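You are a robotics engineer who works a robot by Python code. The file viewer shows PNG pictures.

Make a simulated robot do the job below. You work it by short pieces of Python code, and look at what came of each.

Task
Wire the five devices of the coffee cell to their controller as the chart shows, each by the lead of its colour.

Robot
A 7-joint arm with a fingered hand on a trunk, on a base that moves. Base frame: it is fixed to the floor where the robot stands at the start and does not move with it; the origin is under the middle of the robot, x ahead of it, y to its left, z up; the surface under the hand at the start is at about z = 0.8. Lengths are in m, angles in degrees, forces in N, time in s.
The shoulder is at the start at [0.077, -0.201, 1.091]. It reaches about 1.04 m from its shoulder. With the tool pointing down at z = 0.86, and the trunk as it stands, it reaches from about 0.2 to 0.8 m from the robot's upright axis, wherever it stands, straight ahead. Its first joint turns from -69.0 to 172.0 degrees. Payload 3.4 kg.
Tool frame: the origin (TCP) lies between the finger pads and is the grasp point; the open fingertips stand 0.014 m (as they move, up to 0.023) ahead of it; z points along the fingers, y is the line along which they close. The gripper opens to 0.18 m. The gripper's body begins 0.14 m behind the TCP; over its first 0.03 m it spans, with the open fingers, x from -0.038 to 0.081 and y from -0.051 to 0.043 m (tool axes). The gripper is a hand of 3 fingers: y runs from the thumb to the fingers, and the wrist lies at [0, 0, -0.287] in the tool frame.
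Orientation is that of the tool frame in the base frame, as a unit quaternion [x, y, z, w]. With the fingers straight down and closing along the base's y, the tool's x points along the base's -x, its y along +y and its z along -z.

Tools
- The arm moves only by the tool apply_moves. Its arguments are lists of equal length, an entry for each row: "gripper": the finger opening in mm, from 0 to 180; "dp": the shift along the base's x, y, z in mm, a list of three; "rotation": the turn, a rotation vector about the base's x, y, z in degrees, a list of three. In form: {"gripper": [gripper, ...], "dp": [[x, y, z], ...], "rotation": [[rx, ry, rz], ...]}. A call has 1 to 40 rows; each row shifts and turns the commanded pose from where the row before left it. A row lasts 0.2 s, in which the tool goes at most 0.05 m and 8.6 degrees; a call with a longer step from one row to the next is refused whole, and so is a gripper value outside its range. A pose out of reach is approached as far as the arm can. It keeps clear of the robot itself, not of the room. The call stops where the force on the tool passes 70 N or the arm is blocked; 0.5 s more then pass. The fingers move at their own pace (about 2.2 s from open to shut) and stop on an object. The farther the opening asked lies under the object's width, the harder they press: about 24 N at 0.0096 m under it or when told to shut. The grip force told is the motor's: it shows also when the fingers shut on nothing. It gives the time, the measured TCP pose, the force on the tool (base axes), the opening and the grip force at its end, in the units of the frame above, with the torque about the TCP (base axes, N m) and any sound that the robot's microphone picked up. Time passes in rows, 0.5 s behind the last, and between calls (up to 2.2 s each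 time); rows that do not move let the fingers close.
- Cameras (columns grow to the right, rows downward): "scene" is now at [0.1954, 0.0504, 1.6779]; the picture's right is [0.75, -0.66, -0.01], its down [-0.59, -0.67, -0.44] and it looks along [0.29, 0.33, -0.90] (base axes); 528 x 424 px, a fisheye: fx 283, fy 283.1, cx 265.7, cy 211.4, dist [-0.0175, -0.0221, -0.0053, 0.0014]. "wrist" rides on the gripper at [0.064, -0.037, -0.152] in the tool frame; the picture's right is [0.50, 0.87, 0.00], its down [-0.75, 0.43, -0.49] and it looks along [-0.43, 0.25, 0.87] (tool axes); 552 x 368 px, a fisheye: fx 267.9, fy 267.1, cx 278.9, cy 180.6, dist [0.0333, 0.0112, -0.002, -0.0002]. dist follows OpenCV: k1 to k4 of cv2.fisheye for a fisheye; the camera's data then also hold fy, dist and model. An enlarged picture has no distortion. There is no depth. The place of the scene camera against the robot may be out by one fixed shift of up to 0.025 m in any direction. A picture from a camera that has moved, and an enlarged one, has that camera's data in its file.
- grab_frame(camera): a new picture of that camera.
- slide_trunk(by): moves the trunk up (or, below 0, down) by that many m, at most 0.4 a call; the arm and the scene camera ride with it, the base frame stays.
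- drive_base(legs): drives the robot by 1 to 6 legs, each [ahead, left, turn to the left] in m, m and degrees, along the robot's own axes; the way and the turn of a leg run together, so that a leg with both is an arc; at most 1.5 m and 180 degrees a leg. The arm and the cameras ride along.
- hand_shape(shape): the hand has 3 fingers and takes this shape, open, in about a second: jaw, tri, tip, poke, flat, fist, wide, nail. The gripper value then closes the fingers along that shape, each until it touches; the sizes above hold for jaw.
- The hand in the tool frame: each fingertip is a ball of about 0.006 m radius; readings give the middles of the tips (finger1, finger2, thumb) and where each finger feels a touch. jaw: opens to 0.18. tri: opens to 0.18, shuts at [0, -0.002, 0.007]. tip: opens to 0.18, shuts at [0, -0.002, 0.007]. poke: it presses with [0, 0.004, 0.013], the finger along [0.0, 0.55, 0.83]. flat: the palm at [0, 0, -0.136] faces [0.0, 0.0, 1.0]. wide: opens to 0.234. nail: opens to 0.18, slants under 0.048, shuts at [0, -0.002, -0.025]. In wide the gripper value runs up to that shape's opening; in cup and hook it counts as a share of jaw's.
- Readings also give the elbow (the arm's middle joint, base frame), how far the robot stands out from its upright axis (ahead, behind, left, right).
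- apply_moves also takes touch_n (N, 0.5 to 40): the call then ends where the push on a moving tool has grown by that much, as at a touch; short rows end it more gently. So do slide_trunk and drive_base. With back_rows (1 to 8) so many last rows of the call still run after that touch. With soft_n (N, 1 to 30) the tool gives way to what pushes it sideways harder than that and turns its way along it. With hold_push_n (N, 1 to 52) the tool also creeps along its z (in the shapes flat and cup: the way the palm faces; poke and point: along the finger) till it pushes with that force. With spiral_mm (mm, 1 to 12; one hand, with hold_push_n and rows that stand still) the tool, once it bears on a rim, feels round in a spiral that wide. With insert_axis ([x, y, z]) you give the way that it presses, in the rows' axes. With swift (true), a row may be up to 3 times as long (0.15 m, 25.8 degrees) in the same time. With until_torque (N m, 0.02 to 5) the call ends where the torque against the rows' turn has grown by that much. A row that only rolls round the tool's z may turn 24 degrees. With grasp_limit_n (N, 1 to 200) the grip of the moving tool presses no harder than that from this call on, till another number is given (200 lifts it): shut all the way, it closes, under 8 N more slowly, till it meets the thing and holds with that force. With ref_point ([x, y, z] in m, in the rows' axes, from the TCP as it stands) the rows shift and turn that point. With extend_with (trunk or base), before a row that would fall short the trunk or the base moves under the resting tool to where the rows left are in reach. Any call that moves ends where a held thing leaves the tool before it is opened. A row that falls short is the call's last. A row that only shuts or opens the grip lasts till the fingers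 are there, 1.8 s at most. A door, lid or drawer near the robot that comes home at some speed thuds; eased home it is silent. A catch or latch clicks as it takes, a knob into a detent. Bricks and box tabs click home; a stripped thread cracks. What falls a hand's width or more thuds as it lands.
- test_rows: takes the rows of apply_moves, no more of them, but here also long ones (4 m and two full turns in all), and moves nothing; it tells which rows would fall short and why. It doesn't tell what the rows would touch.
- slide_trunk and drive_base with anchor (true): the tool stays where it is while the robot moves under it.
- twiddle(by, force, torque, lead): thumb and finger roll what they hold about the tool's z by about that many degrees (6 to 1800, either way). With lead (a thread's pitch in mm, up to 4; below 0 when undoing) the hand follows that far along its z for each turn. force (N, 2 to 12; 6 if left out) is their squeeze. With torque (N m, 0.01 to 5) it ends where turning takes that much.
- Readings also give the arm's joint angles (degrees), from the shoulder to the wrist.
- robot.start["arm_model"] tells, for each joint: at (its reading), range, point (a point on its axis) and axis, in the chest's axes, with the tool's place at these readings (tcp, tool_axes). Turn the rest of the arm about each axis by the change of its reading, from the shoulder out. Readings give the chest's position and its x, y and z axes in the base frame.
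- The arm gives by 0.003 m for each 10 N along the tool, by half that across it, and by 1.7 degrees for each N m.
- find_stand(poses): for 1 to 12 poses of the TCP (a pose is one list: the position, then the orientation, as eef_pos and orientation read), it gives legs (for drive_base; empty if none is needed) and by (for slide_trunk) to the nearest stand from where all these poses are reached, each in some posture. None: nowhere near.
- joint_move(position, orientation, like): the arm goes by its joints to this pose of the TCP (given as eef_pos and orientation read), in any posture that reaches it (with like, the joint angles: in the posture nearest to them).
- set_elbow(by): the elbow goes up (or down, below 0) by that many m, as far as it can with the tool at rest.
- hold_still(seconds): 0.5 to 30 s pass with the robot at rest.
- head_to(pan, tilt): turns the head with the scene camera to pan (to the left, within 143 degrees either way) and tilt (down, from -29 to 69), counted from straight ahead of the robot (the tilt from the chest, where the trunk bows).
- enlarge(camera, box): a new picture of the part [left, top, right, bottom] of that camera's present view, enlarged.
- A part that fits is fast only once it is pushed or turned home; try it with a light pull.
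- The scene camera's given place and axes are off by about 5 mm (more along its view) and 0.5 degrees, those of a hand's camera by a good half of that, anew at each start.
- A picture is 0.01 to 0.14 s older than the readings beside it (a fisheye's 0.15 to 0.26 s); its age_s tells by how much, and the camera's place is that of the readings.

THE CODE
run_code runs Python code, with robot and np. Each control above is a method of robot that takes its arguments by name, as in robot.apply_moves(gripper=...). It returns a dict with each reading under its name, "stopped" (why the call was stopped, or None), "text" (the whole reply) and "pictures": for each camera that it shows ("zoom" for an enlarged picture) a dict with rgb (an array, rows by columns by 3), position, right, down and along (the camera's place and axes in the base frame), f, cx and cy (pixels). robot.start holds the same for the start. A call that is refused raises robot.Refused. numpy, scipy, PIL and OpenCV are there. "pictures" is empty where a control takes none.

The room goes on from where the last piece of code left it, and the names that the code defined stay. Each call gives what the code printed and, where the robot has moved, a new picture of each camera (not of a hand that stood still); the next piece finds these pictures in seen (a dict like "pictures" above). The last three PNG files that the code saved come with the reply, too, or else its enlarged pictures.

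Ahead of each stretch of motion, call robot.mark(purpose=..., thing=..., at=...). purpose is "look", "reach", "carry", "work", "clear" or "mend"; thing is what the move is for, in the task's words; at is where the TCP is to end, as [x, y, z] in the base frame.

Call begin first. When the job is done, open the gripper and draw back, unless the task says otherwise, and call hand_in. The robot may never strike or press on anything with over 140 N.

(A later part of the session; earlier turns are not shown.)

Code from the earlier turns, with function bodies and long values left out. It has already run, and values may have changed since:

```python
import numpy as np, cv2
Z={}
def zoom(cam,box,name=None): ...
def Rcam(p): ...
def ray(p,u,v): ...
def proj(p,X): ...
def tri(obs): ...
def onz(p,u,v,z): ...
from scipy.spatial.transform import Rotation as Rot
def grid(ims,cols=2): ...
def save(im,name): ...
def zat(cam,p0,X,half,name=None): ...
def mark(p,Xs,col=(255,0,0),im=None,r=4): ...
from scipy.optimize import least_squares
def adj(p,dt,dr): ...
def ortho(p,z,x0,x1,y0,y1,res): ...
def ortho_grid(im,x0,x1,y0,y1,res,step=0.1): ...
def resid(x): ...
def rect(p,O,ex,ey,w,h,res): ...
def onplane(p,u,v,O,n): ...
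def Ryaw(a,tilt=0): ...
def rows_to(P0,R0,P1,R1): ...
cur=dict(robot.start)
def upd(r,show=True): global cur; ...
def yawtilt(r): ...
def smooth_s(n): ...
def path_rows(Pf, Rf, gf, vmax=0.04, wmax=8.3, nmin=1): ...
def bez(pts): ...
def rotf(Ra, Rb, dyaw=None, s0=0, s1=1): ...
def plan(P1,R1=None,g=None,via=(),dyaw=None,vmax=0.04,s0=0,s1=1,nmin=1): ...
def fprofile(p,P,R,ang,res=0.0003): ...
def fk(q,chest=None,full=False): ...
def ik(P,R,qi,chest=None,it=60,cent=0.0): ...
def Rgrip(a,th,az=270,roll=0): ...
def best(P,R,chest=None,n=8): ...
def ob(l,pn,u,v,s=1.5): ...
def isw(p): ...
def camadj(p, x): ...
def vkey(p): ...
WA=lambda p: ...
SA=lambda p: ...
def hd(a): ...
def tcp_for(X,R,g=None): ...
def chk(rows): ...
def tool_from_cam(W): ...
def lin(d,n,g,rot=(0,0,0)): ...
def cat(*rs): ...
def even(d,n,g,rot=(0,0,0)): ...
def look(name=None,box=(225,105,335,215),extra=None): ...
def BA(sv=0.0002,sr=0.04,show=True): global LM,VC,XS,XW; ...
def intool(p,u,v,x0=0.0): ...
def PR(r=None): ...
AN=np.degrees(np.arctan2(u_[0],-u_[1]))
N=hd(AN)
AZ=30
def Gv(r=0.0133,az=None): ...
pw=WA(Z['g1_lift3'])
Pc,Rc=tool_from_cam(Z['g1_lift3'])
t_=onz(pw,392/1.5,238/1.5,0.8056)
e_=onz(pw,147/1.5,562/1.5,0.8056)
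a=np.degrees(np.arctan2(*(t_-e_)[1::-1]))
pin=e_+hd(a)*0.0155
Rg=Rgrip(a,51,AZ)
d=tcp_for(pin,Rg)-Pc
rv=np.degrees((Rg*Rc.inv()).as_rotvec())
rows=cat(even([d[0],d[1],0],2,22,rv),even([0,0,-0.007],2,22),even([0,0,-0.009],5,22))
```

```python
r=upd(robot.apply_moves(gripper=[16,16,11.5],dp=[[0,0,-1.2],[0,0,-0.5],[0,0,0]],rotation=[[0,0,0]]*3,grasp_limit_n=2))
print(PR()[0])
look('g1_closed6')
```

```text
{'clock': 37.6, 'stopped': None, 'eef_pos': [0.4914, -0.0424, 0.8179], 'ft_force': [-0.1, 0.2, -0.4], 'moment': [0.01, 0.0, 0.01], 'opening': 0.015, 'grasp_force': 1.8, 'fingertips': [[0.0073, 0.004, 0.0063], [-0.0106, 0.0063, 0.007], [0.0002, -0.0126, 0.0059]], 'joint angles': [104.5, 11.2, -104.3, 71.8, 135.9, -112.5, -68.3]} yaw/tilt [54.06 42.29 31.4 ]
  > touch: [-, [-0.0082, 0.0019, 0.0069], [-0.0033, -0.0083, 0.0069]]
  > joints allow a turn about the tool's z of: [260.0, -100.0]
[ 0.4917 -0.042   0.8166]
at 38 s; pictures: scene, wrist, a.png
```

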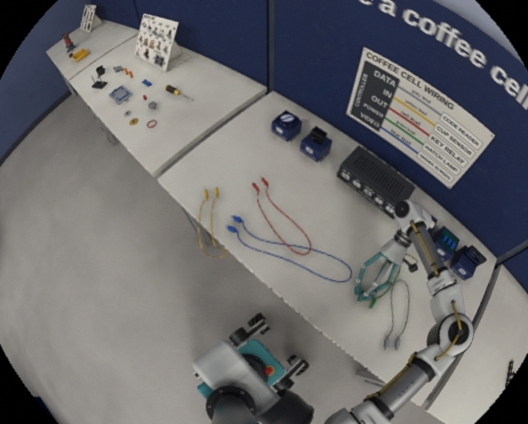

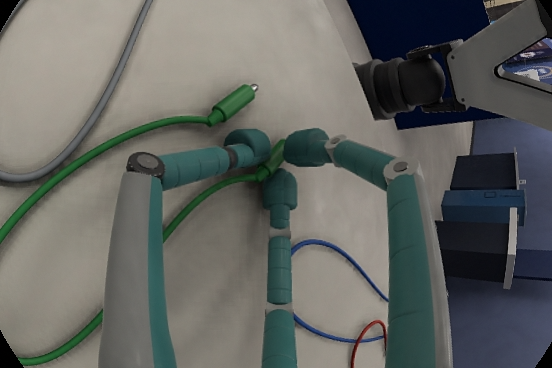

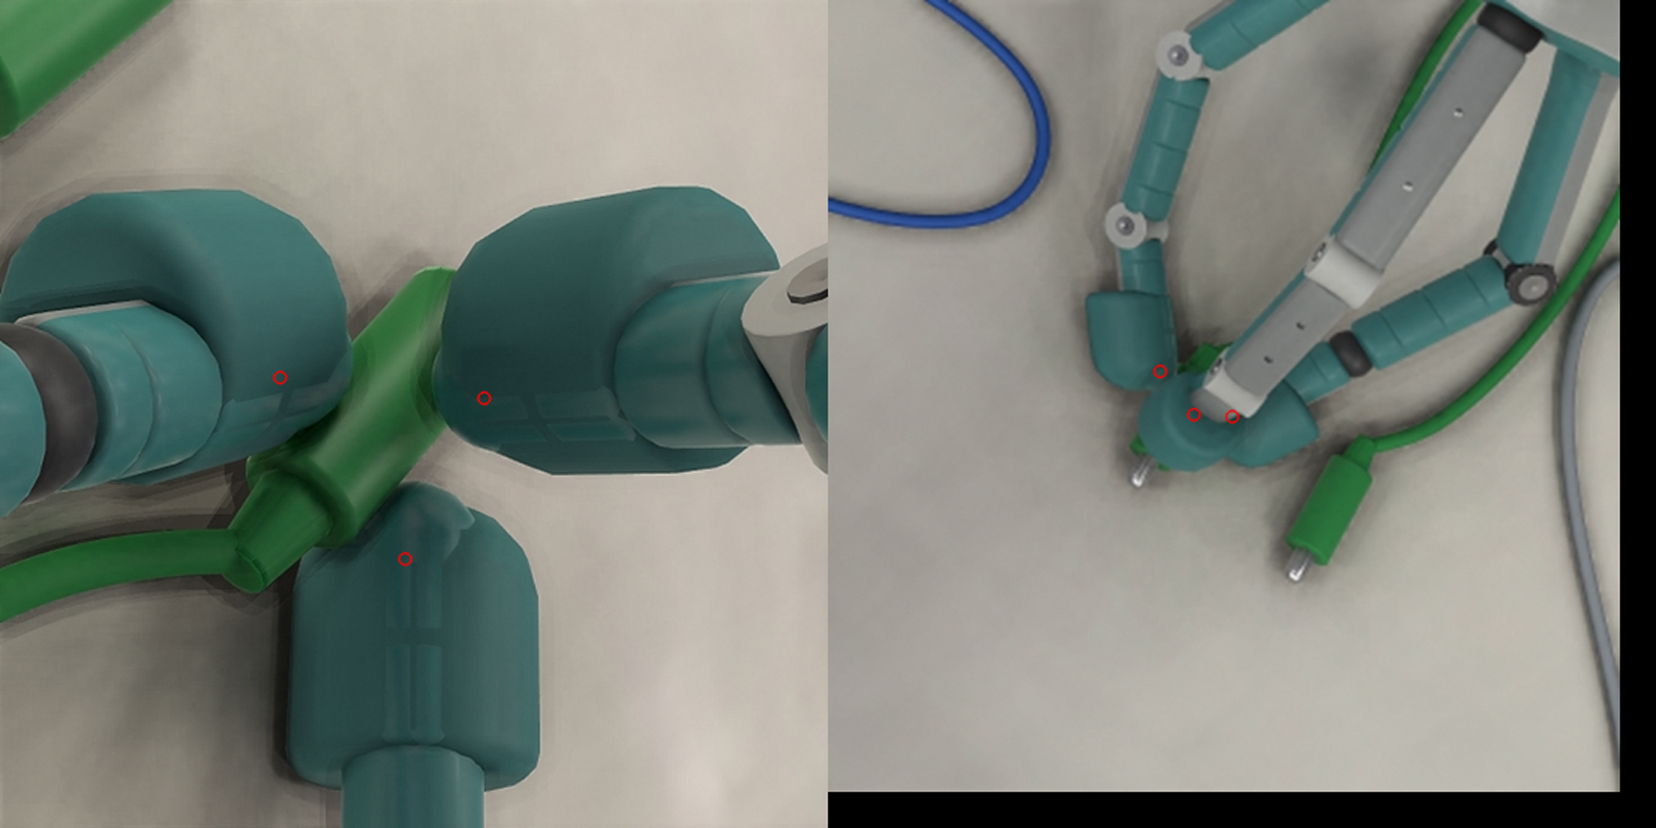

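```python
robot.mark(purpose='carry',thing='green lead plug to HATCH LAMP',at=[0.75,-0.045,0.855])
r=upd(robot.apply_moves(**lin([0,0,0.022],4,11.5)))
print(PR()[0])
look('g1_lift4')
```

```text
{'clock': 38.7, 'stopped': None, 'eef_pos': [0.4929, -0.0429, 0.8387], 'ft_force': [-0.9, -0.4, -1.1], 'moment': [0.03, 0.02, 0.02], 'opening': 0.015, 'grasp_force': 1.7, 'fingertips': [[0.0073, 0.004, 0.0063], [-0.0114, 0.0061, 0.0068], [0.0002, -0.0126, 0.0059]], 'joint angles': [106.0, 11.7, -103.0, 72.4, 137.1, -114.0, -67.0]} yaw/tilt [54.06 42.29 31.4 ]
  > touch: [-, [-0.0097, 0.0017, 0.007], [-0.0026, -0.0089, 0.0075]]
  > joints allow a turn about the tool's z of: [260.0, -100.0]
[ 0.4921 -0.0421  0.8382]
at 39 s; pictures: scene, wrist, a.png
```

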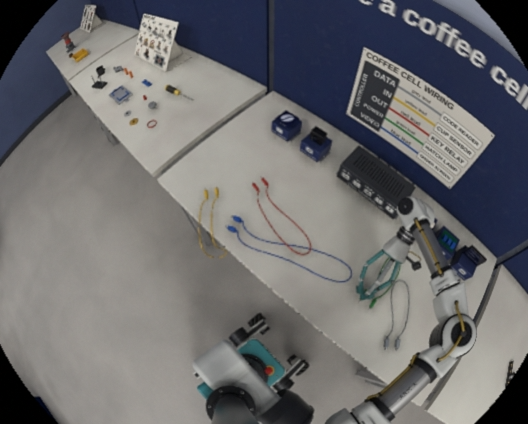

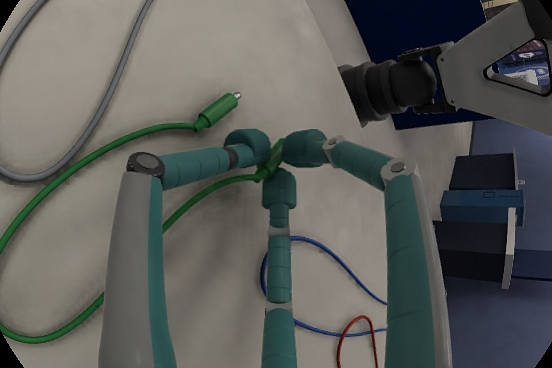

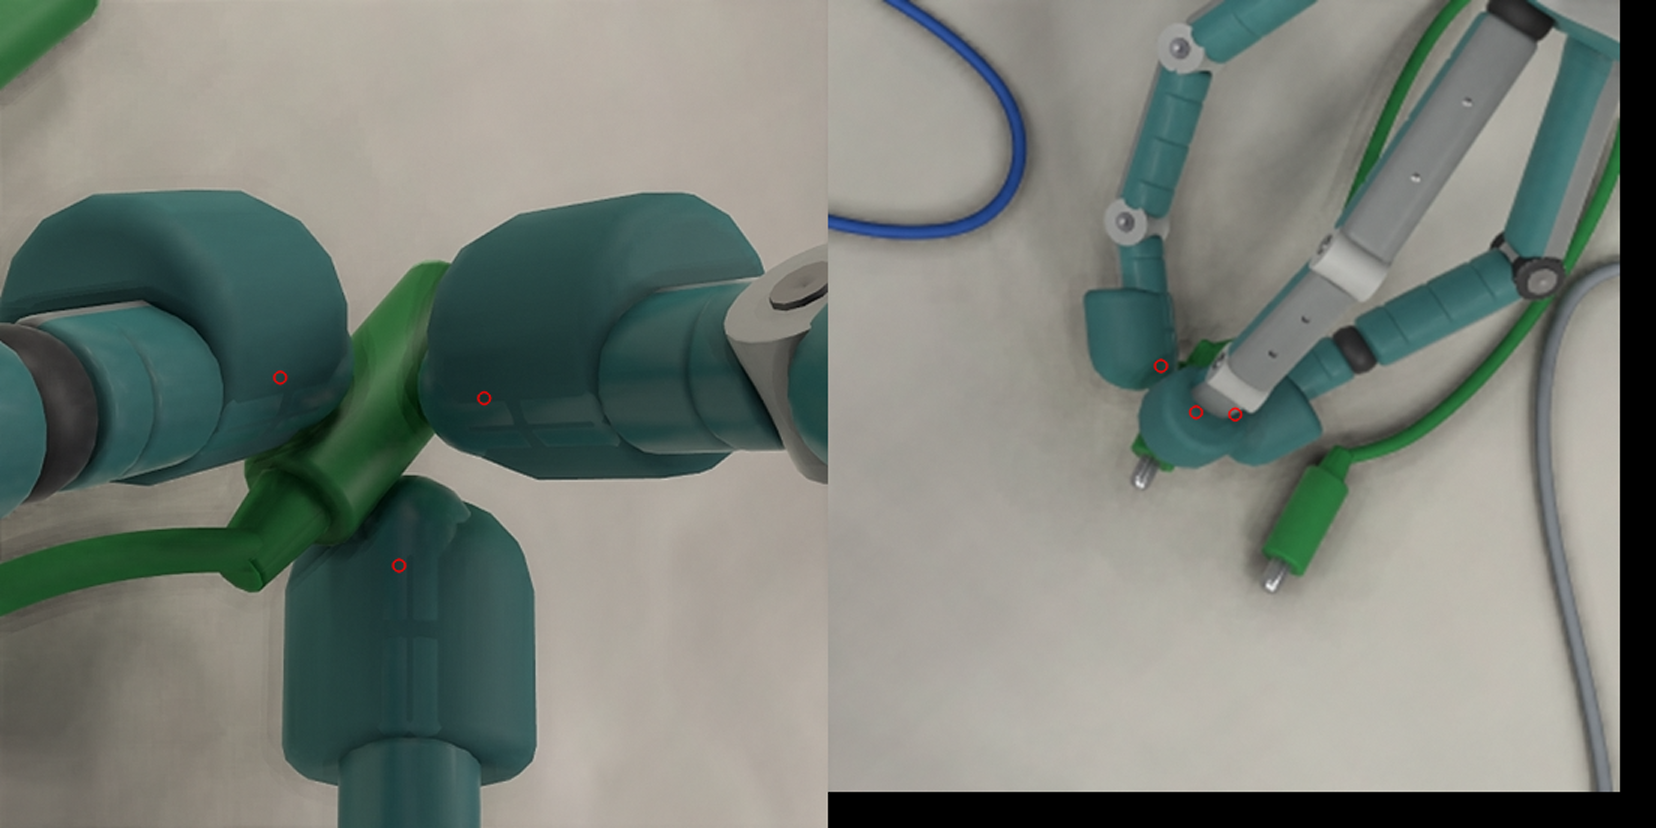

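```python
def cyl_edges(p,A,B,r):
    # silhouette lines and end circles of a cylinder A->B in picture p
    u=(B-A)/np.linalg.norm(B-A);v=np.cross(u,A-p['position']);v/=np.linalg.norm(v);w=np.cross(u,v)
    ph=np.linspace(0,2*np.pi,49)[:,None];c=r*(np.cos(ph)*v+np.sin(ph)*w)
    return [np.array([A+r*v,B+r*v]),np.array([A-r*v,B-r*v]),A+c,B+c]
PLUG={'green':dict(kind='round',r=0.0056,L=0.0285,pin=0.0087,pr=0.00275,rel=0.0083)}
def plug_lines(p,tip,u,m,up=None):
    F=tip-u*m['pin'];B=F-u*m['L'];E=B-u*m['rel']
    if m['kind']=='round':
        return cyl_edges(p,F,B,m['r'])+cyl_edges(p,tip,F,m['pr'])+cyl_edges(p,B,E,0.0026)[3:]
    s=np.cross(up,u);s/=np.linalg.norm(s);up=np.cross(u,s);out=[]
    for a_,b_,w,h in((F,B,m['w'],m['h']),(tip,F,m['pw'],m['ph'])):
        c=np.array([s*w*i/2+up*h*j/2 for i,j in((1,1),(1,-1),(-1,-1),(-1,1),(1,1))])
        out+=[a_+c,b_+c]+[np.array([a_+k,b_+k]) for k in c[:4]]
    return out+cyl_edges(p,B,E,0.0026)[3:]
def big(p,k=1.5): return cv2.resize(p['rgb'],None,fx=k,fy=k,interpolation=cv2.INTER_CUBIC)
def draw(p,lines,im=None,k=1.5,col=(255,0,0)):
    im=big(p,k) if im is None else im
    for L in lines:
        uv=((proj(p,L)+0.5)*k-0.5);cv2.polylines(im,[np.round(uv*16).astype(np.int32)],False,col,1,cv2.LINE_AA,4)
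    return im
a_=zoom('wrist',[215,80,315,180],'h_w');sc=SA(seen['scene']);b_=zat('scene',sc,[0.475,-0.06,0.82],13,'h_s')
save(grid([big(a_),big(b_)]),'a.png')
pw=WA(Z['g1_closed6']);Pc,Rc=tool_from_cam(Z['g1_closed6'])
e_=onz(pw,243/1.5,573/1.5,0.8056);print('tail',e_,Rc.inv().apply(e_-Pc))
```

```text
tail [ 0.5037 -0.0392  0.8056] [-0.0143 -0.0079 -0.0026]
at 39 s; pictures: a.png
```

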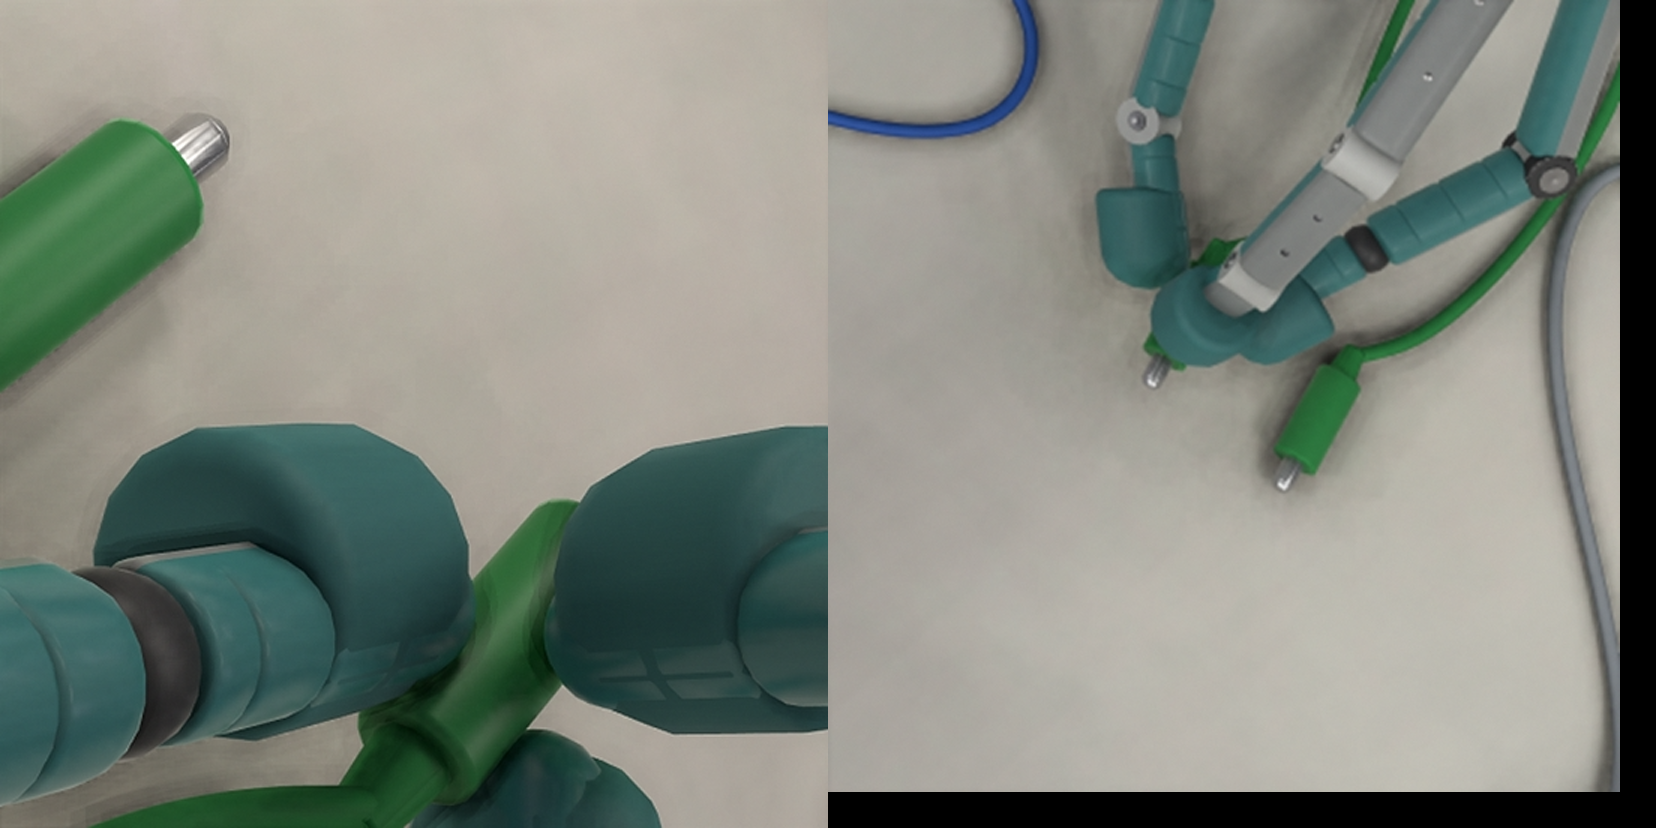

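```python
from scipy.spatial import ConvexHull
HUE={'green':(95,145),'red':(345,15),'yellow':(38,60),'blue':(205,235)}
def masks(rgb,colr):
    hsv=cv2.cvtColor(cv2.GaussianBlur(rgb,(0,0),0.8).astype(np.float32)/255,cv2.COLOR_RGB2HSV);h,s,v=hsv[...,0],hsv[...,1],hsv[...,2]
    lo,hi=HUE[colr];hm=((h>lo)&(h<hi)) if lo<hi else ((h>lo)|(h<hi))
    pl=hm&(s>0.42);fg=(h>150)&(h<200)&(s>0.25)
    return pl,fg
def outline(p,colr):
    pl,fg=masks(p['rgb'],colr)
    cs,_=cv2.findContours(pl.astype(np.uint8),cv2.RETR_LIST,cv2.CHAIN_APPROX_NONE)
    P=np.concatenate([c[:,0] for c in cs if len(c)>20]);near=cv2.dilate(fg.astype(np.uint8),np.ones((7,7),np.uint8))>0
    H,W=pl.shape;ok=(~near[P[:,1],P[:,0]])&(P[:,0]>1)&(P[:,1]>1)&(P[:,0]<W-2)&(P[:,1]<H-2)
    return P[ok].astype(float)
def hull_sd(uv,Q):
    eq=ConvexHull(uv).equations;return (Q@eq[:,:2].T+eq[:,2]).max(1)
def body_pts(tip,u,m,up):
    F=tip-u*m['pin'];B=F-u*m['L'];s=np.cross(up,u);s/=np.linalg.norm(s);w=np.cross(u,s);b=m.get('bev',0.0008)
    if m['kind']=='round':
        ph=np.linspace(0,2*np.pi,40,endpoint=False)[:,None];c=np.cos(ph)*s+np.sin(ph)*w
        return np.concatenate([F+c*(m['r']-b*0.6),F-u*b*0.6+c*m['r'],B+u*b*0.6+c*m['r'],B+c*(m['r']-b*0.6)])
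    out=[]
    for i in(1,-1):
        for j in(1,-1):
            for C_,k in((F,-1),(B,1)):
                c0=C_+s*i*(m['w']/2-b)+w*j*(m['h']/2-b)+u*k*b
                for d in([1,0,0],[0,1,0],[0,0,1],[.7,.7,0],[.7,0,.7],[0,.7,.7],[.58,.58,.58]): out.append(c0+b*(s*i*d[0]+w*j*d[1]-u*k*d[2]))
    return np.array(out)
def pose_u(x): 
    R=Rot.from_euler('ZYX',[x[3],-x[4],x[5] if len(x)>5 else 0],degrees=True);return R.apply([1,0,0]),R.apply([0,0,1])
def fitplug(pics,colr,x0,extra=None,gate=10,edges=None,name='a.png',show=True,sig=1.5):
    # x = tip xyz, heading, pitch (nose up), roll in the base frame
    m=PLUG[colr];x=np.array(x0,float);E=edges or [outline(p,colr) for p in pics]
    for gt in (gate,gate/2,3):
        u,up=pose_u(x);S=[]
        for p,Q in zip(pics,E):
            sd=hull_sd(proj(p,body_pts(x[:3],u,m,up)),Q) if len(Q) else np.zeros(0)
            B=x[:3]-u*(m['pin']+m['L'])
            rel=hull_sd(proj(p,np.concatenate(cyl_edges(p,B+u*0.0005,B-u*m['rel'],0.0045)[2:])),Q) if len(Q) else np.zeros(0)
            S.append(Q[(np.abs(sd)<gt)&(rel>0)])
        def res(y):
            u,up=pose_u(y);o=[]
            for p,Q in zip(pics,S):
                if len(Q): o+=list((hull_sd(proj(p,body_pts(y[:3],u,m,up)),Q)+0.5)/sig*min(1,np.sqrt(25/len(Q))))
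            return np.array(o+list(extra(y,u) if extra else []))
        s=least_squares(res,x,x_scale=[.001]*3+[1]*(len(x)-3),loss='soft_l1');x=s.x
    cov=np.linalg.pinv(s.jac.T@s.jac);u,up=pose_u(x)
    ims=[]
    for p,Q in zip(pics,S):
        im=draw(p,plug_lines(p,x[:3],u,m,up))
        for q in Q[::3]: cv2.circle(im,(int((q[0]+.5)*1.5),int((q[1]+.5)*1.5)),1,(255,255,0),-1)
        ims.append(im)
    if show: print('fit',x,'sd',np.sqrt(np.diag(cov)),'n',[len(q) for q in S],'extra',np.round(extra(x,u),1) if extra else '')
    return x,ims
def pinch_mid(Pc,Rc,ft=None):
    ft=np.array(ft if ft is not None else cur['fingertips']);i,j={30:(1,2),270:(0,1),150:(0,2)}[AZ]
    A,B=Pc+Rc.apply(ft[i]),Pc+Rc.apply(ft[j]);return (A+B)/2,(A-B)/np.linalg.norm(A-B)
def px(u,v,k=1.5): return np.array([(u+.5)/k-.5,(v+.5)/k-.5])
Pc,Rc=tool_from_cam(Z['g1_lift4']);pw=WA(Z['g1_lift4']);ps=SA(Z['h_s'])
nw=onz(WA(Z['h_w']),*px(216,128),0.8056);ns=onz(ps,*px(1281-828,489),0.8056);print(nw,ns)
ps2=adj(ps,nw-ns,np.zeros(3));M,pl=pinch_mid(Pc,Rc);m=PLUG['green']
def ex(y,u):
    d=M-y[:3];d-=u*(d@u)
    return list((proj(ps2,y[:3])-px(1151-828,387))/2.5)+list((proj(pw,y[:3]-u*(m['pin']+m['L']+m['rel']))-px(243,571))/3)+[d@pl/0.001,(d[2]-0.0027)/0.002,np.degrees(u@pl)/4,y[4]/4]
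x,ims=fitplug([pw],'green',[0.459,-0.049,0.827,-168,0],ex,gate=25)
u,up=pose_u(x);TIP=Rc.inv().apply(x[:3]-Pc);UT=Rc.inv().apply(u);print(TIP,UT,'pinch',(x[:3]-M)@u,(M-x[:3])[2])
save(grid(ims+[draw(ps2,plug_lines(ps2,x[:3],u,m))]),'a.png')
```

```text
[ 0.4709 -0.0945  0.8056] [ 0.4728 -0.0919  0.8056]
fit [   0.4583   -0.0501    0.8272 -167.2978    5.6326] sd [0.0009 0.0004 0.0012 1.4929 3.1002] n [102] extra [-0.6 -1.2 -4.8 -3.   0.1  1.3 -0.2  1.4]
[0.0121 0.0058 0.0338] [0.6205 0.3366 0.7083] pinch 0.03348562998449076 0.001974826120488382
at 39 s; pictures: a.png
```

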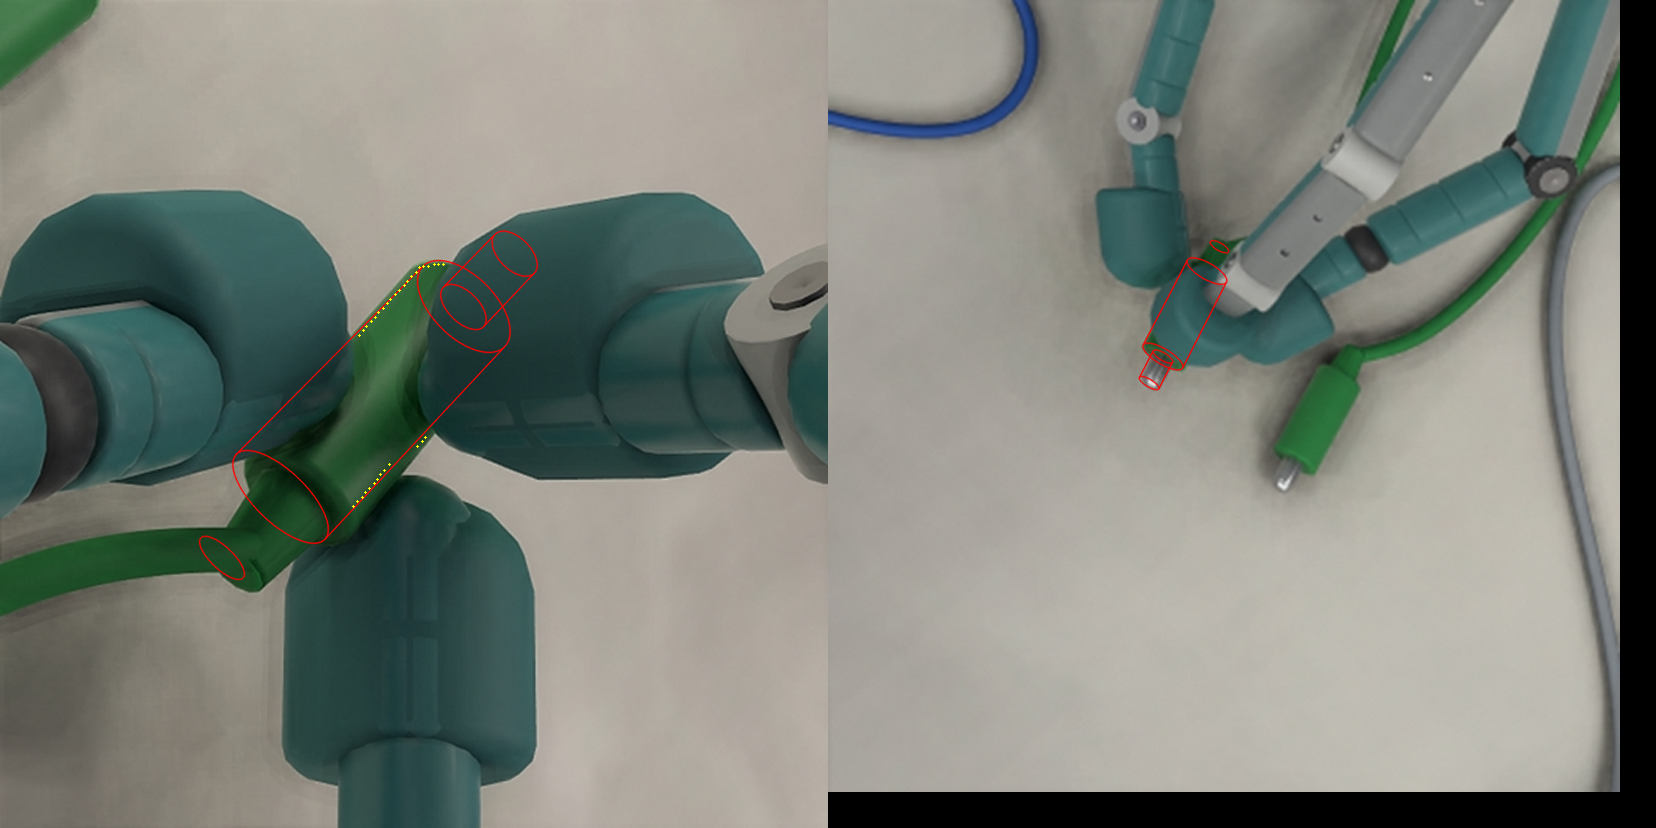

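```python
def masks(rgb,colr):
    f=cv2.GaussianBlur(rgb,(0,0),0.6).astype(np.float32)/255
    hsv=cv2.cvtColor(f,cv2.COLOR_RGB2HSV);h,s,v=hsv[...,0],hsv[...,1],hsv[...,2]
    lo,hi=HUE[colr];hm=((h>lo)&(h<hi)) if lo<hi else ((h>lo)|(h<hi))
    pl=hm&(s>(0.3 if colr!='yellow' else 0.5));fg=(h>150)&(h<200)&(s>0.25)
    return pl,fg
out=[]
for n,tp_,en_ in (('g1_down3',(513,263),(243,580)),('g1_down2',(296,246),(585,535)),('gl_w2',(101*1.5,299*1.5),(441*1.5,175*1.5)),('g1_hov3',(372,232),(120,497))):
    p=WA(Z[n]);t_=onz(p,*px(*tp_),0.8053);e_=onz(p,*px(*en_),0.8053);Q=outline(p,'green');m=dict(PLUG['green'])
    y=np.r_[t_[:2],np.degrees(np.arctan2(*(t_-e_)[1::-1])),0.0054,0.0285]
    for gt in (12,6,3):
        def mod(y):
            mm=dict(m,r=y[3],L=y[4]);return np.r_[y[:2],0.8+y[3]],hd(y[2]),mm
        tip,u,mm=mod(y);B=tip-u*(mm['pin']+mm['L'])
        rel=hull_sd(proj(p,np.concatenate(cyl_edges(p,B+u*0.0005,B-u*m['rel'],0.004)[2:])),Q)
        S=Q[(np.abs(hull_sd(proj(p,body_pts(tip,u,mm,[0,0,1])),Q))<gt)&(rel>0)]
        s=least_squares(lambda y:hull_sd(proj(p,body_pts(*mod(y),[0,0,1])),S)+0.5,y,x_scale=[.001,.001,1,.001,.001],loss='soft_l1');y=s.x
    tip,u,mm=mod(y);print(n,y*[1,1,1,1000,1000],len(S),'pin',round((t_-tip)@u*1000+8.7,1),'total',np.linalg.norm(t_-e_))
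    im=draw(p,plug_lines(p,tip,u,mm))
    for q in S[::3]: cv2.circle(im,(int((q[0]+.5)*1.5),int((q[1]+.5)*1.5)),1,(255,255,0),-1)
    out.append(im)
save(grid(out[:2]),'a.png')
```

```text
g1_down3 [   0.4582   -0.0423 -173.9202    5.9177   28.6625] 375 pin 10.7 total 0.04767265195659
g1_down2 [   0.4618   -0.042  -173.2766    5.8025   28.3514] 346 pin 9.8 total 0.046320682687319766
gl_w2 [   0.4649   -0.0534 -168.9692    5.8306   27.8236] 514 pin 9.1 total 0.04627315151434694
g1_hov3 [   0.4616   -0.0433 -174.1839    5.7577   28.0898] 218 pin 10.3 total 0.04667872568678933
at 39 s; pictures: a.png
```

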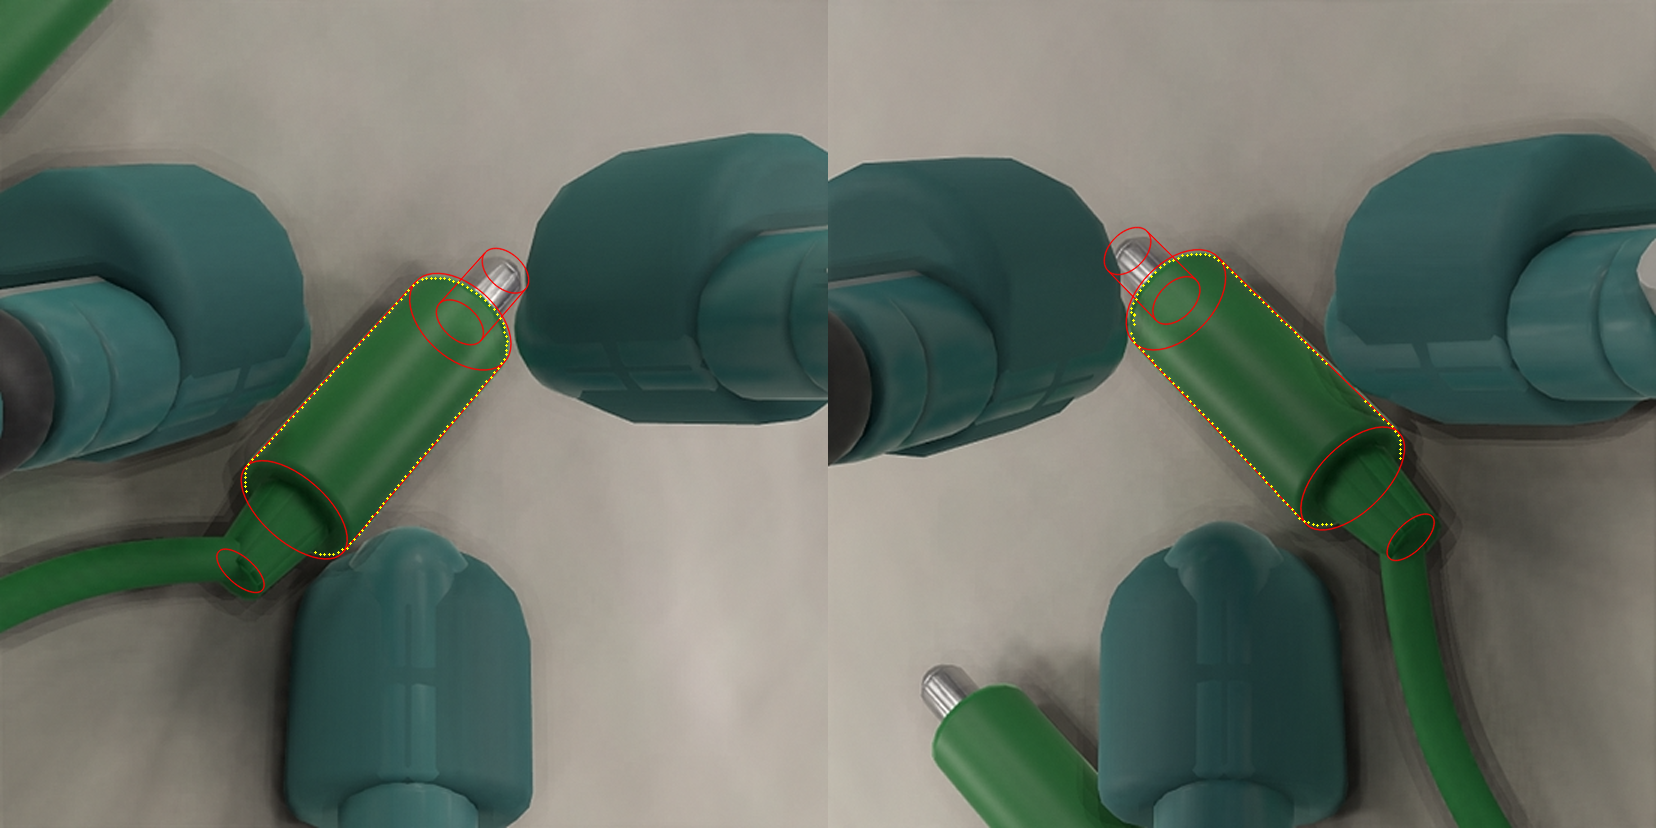

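```python
PLUG['green'].update(r=0.0058,L=0.0281,pin=0.009,rel=0.0085,pr=0.0026);m=PLUG['green']
x,ims=fitplug([pw],'green',[0.459,-0.049,0.827,-168,0],ex,gate=25)
u,up=pose_u(x);TIP=Rc.inv().apply(x[:3]-Pc);UT=Rc.inv().apply(u);print(TIP,UT,'pinch',(x[:3]-M)@u,(M-x[:3])[2])
save(grid(ims+[draw(ps2,plug_lines(ps2,x[:3],u,m))]),'a.png')
def Rinsert(Rc,UT,an=None,pitch=0):
    # turn the hand so that the plug points along the socket's axis, keeping its roll
    an=AN if an is None else an
    u=Rc.apply(UT);h=np.degrees(np.arctan2(u[1],u[0]));p_=np.degrees(np.arcsin(u[2]))
    return Rot.from_euler('ZY',[an,-pitch],degrees=True)*Rot.from_euler('ZY',[h,-p_],degrees=True).inv()*Rc,h
Ri,h=Rinsert(Rc,UT)
Pt=LM['LAMP']-N*0.02-Ri.apply(TIP)
Pa,Ra=PR()
rows=plan(Pt,Ri,g=11.5,via=[Pa+[0,0.05,0.05],Pt-N*0.16+[0,0.07,0.04],Pt-N*0.08],dyaw=AN-h,s1=0.85,vmax=0.025)
chk(rows);print(ik(Pt,Ri,[104,35,-107,113,40,-66,-170]),ik(Pt,Ri,[104,35,-107,113,-125,60,-50]))
```

```text
fit [   0.459    -0.0509    0.8268 -165.151     1.7079] sd [0.0005 0.0002 0.0006 0.8944 1.3729] n [107] extra [ 0.3 -0.9 -0.6 -0.6 -0.1  0.3 -0.7  0.4]
[0.0121 0.0048 0.0337] [0.595  0.2787 0.7539] pinch 0.033362207674125725 0.00232259782306965
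26 rows: every row is in reach
(array([ 134.6278,   19.9788, -147.    ,  119.7149,   33.3386,  -49.845 , -172.    ]), np.float64(0.002049297333680739)) (array([ 110.042 ,   33.4835, -101.487 ,  105.263 , -133.2205,   68.0787,  -38.3552]), np.float64(4.900899174811964e-16))
at 39 s; pictures: scene, wrist, a.png
```

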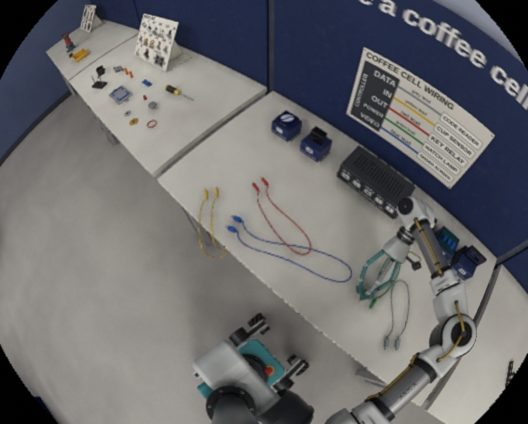

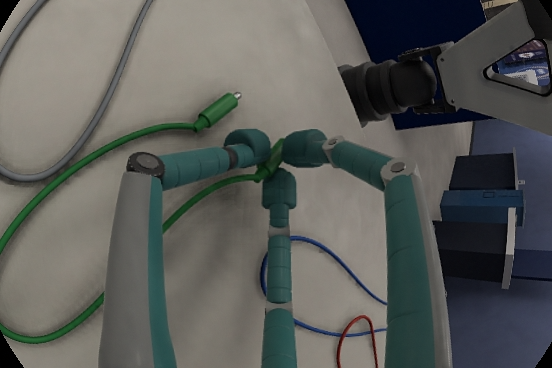

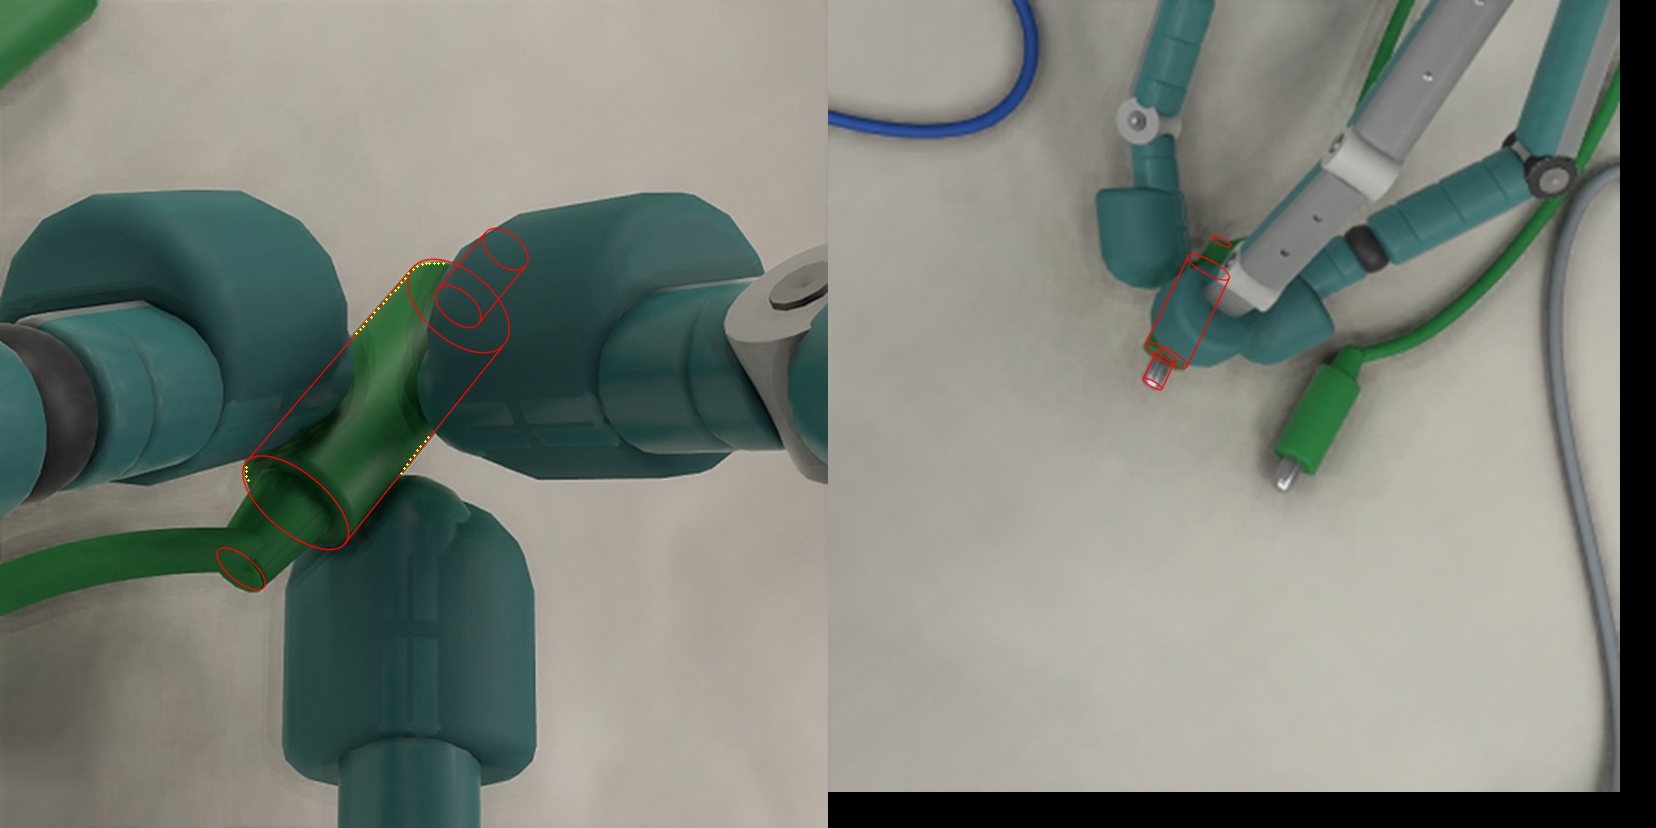

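```python
def sim(rows,show=True,q=None,P=None,R=None,chest=None):
    if P is None: P,R=PR()
    q=np.array(cur['joint angles'] if q is None else q,float);Q=[];worst=0
    for d,r_ in zip(rows['dp'],rows['rotation']):
        P=P+np.array(d)/1000;R=Rot.from_rotvec(np.radians(r_))*R
        q,e=ik(P,R,q,chest,it=14,cent=0.05);Q.append(q);worst=max(worst,e)
    Q=np.array(Q)
    if show: print('err',round(worst,4),'max step',np.round(np.abs(np.diff(Q,axis=0)).max(0)),'\n min',np.round(Q.min(0)),'\n max',np.round(Q.max(0)),'\n end',np.round(Q[-1]))
    return Q
sim(rows)
rows2=plan(Pt,Ri,g=11.5,via=[Pa+[0.03,0.0,0.06],Pt-N*0.14+[0,-0.01,0.05],Pt-N*0.07],dyaw=AN-h-360,s1=0.85,vmax=0.025)
chk(rows2);Q=sim(rows2);print(np.round(Q[::2]))
```

```text
err 0.006 max step [3. 5. 4. 5. 9. 8. 8.] 
 min [ 106.  -12. -147.   68.   33. -115. -172.] 
 max [ 135.   23. -104.  129.  138.  -50.  -70.] 
 end [ 135.   20. -147.  120.   33.  -50. -172.]
28 rows: every row is in reach
err 0.0 max step [ 5.  5.  5.  5. 20.  9. 22.] 
 min [  86.   12. -109.   71.   27. -113.  -67.] 
 max [112.  63. -89. 133. 146. -31. 150.] 
 end [ 86.  36. -89. 119.  27. -82. 144.]
[[ 106.   12. -104.   71.  138. -113.  -67.]
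 [ 107.   16. -104.   72.  142. -110.  -61.]
 [ 108.   24. -101.   75.  145. -103.  -50.]
 [ 107.   32.  -98.   80.  146.  -95.  -39.]
 [ 106.   41.  -95.   88.  144.  -84.  -27.]
 [ 106.   49.  -93.   97.  141.  -72.  -14.]
 [ 106.   55.  -93.  107.  134.  -58.    1.]
 [ 108.   60.  -98.  118.  121.  -44.   22.]
 [ 112.   63. -107.  127.   93.  -32.   56.]
 [ 106.   62. -107.  132.   55.  -35.   98.]
 [  98.   57. -102.  133.   36.  -50.  123.]
 [  93.   48.  -98.  131.   29.  -69.  140.]
 [  90.   39.  -94.  126.   27.  -84.  150.]
 [  87.   37.  -91.  120.   27.  -82.  146.]]
at 39 s; pictures: scene, wrist
```

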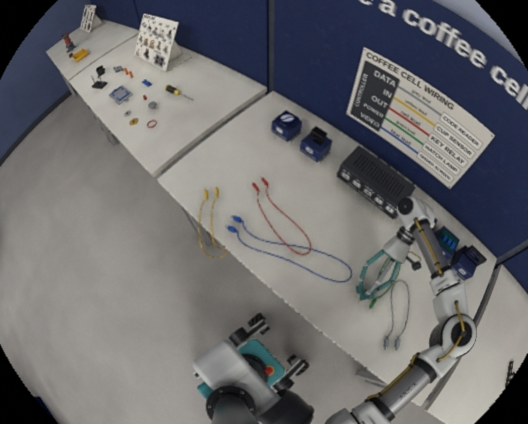

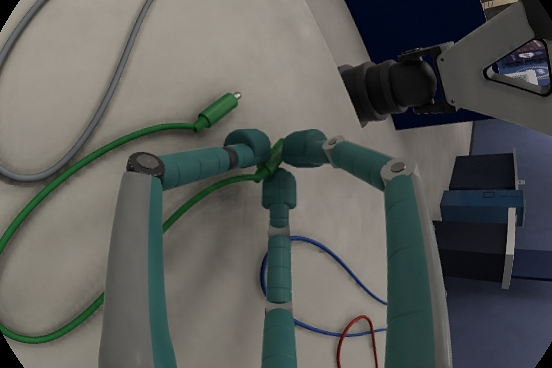

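```python
print(min(fk(q,full=True)[2][3:,2].min() for q in Q))
robot.mark(purpose='carry',thing='green lead plug to HATCH LAMP',at=list(Pt))
r=upd(robot.apply_moves(**rows2))
print(Pt,PR()[0])
look('g1_pre2',box=(235,75,365,205))
```

```text
0.9873582377759731
{'clock': 44.0, 'stopped': 'stopped in row 24: the held thing left the tool; the commanded pose is now the measured one', 'eef_pos': [0.6613, -0.0562, 0.8703], 'ft_force': [-0.4, 0.9, -0.7], 'moment': [0.0, 0.04, 0.02], 'opening': 0.01, 'grasp_force': 2.4, 'fingertips': [[0.0073, 0.004, 0.0063], [-0.0073, 0.0045, 0.0055], [-0.0003, -0.011, 0.0068]], 'joint angles': [108.2, 52.1, -112.8, 133.3, 30.7, -54.6, 139.4]} yaw/tilt [-113.35   41.15   30.  ]
  > joints allow a turn about the tool's z of: [130.0, -340.0]
  > stopped in row 24: the held thing left the tool; the commanded pose is now the measured one
[ 0.7324 -0.0473  0.8565] [ 0.6617 -0.0573  0.8706]
at 44 s; pictures: scene, wrist, a.png
```

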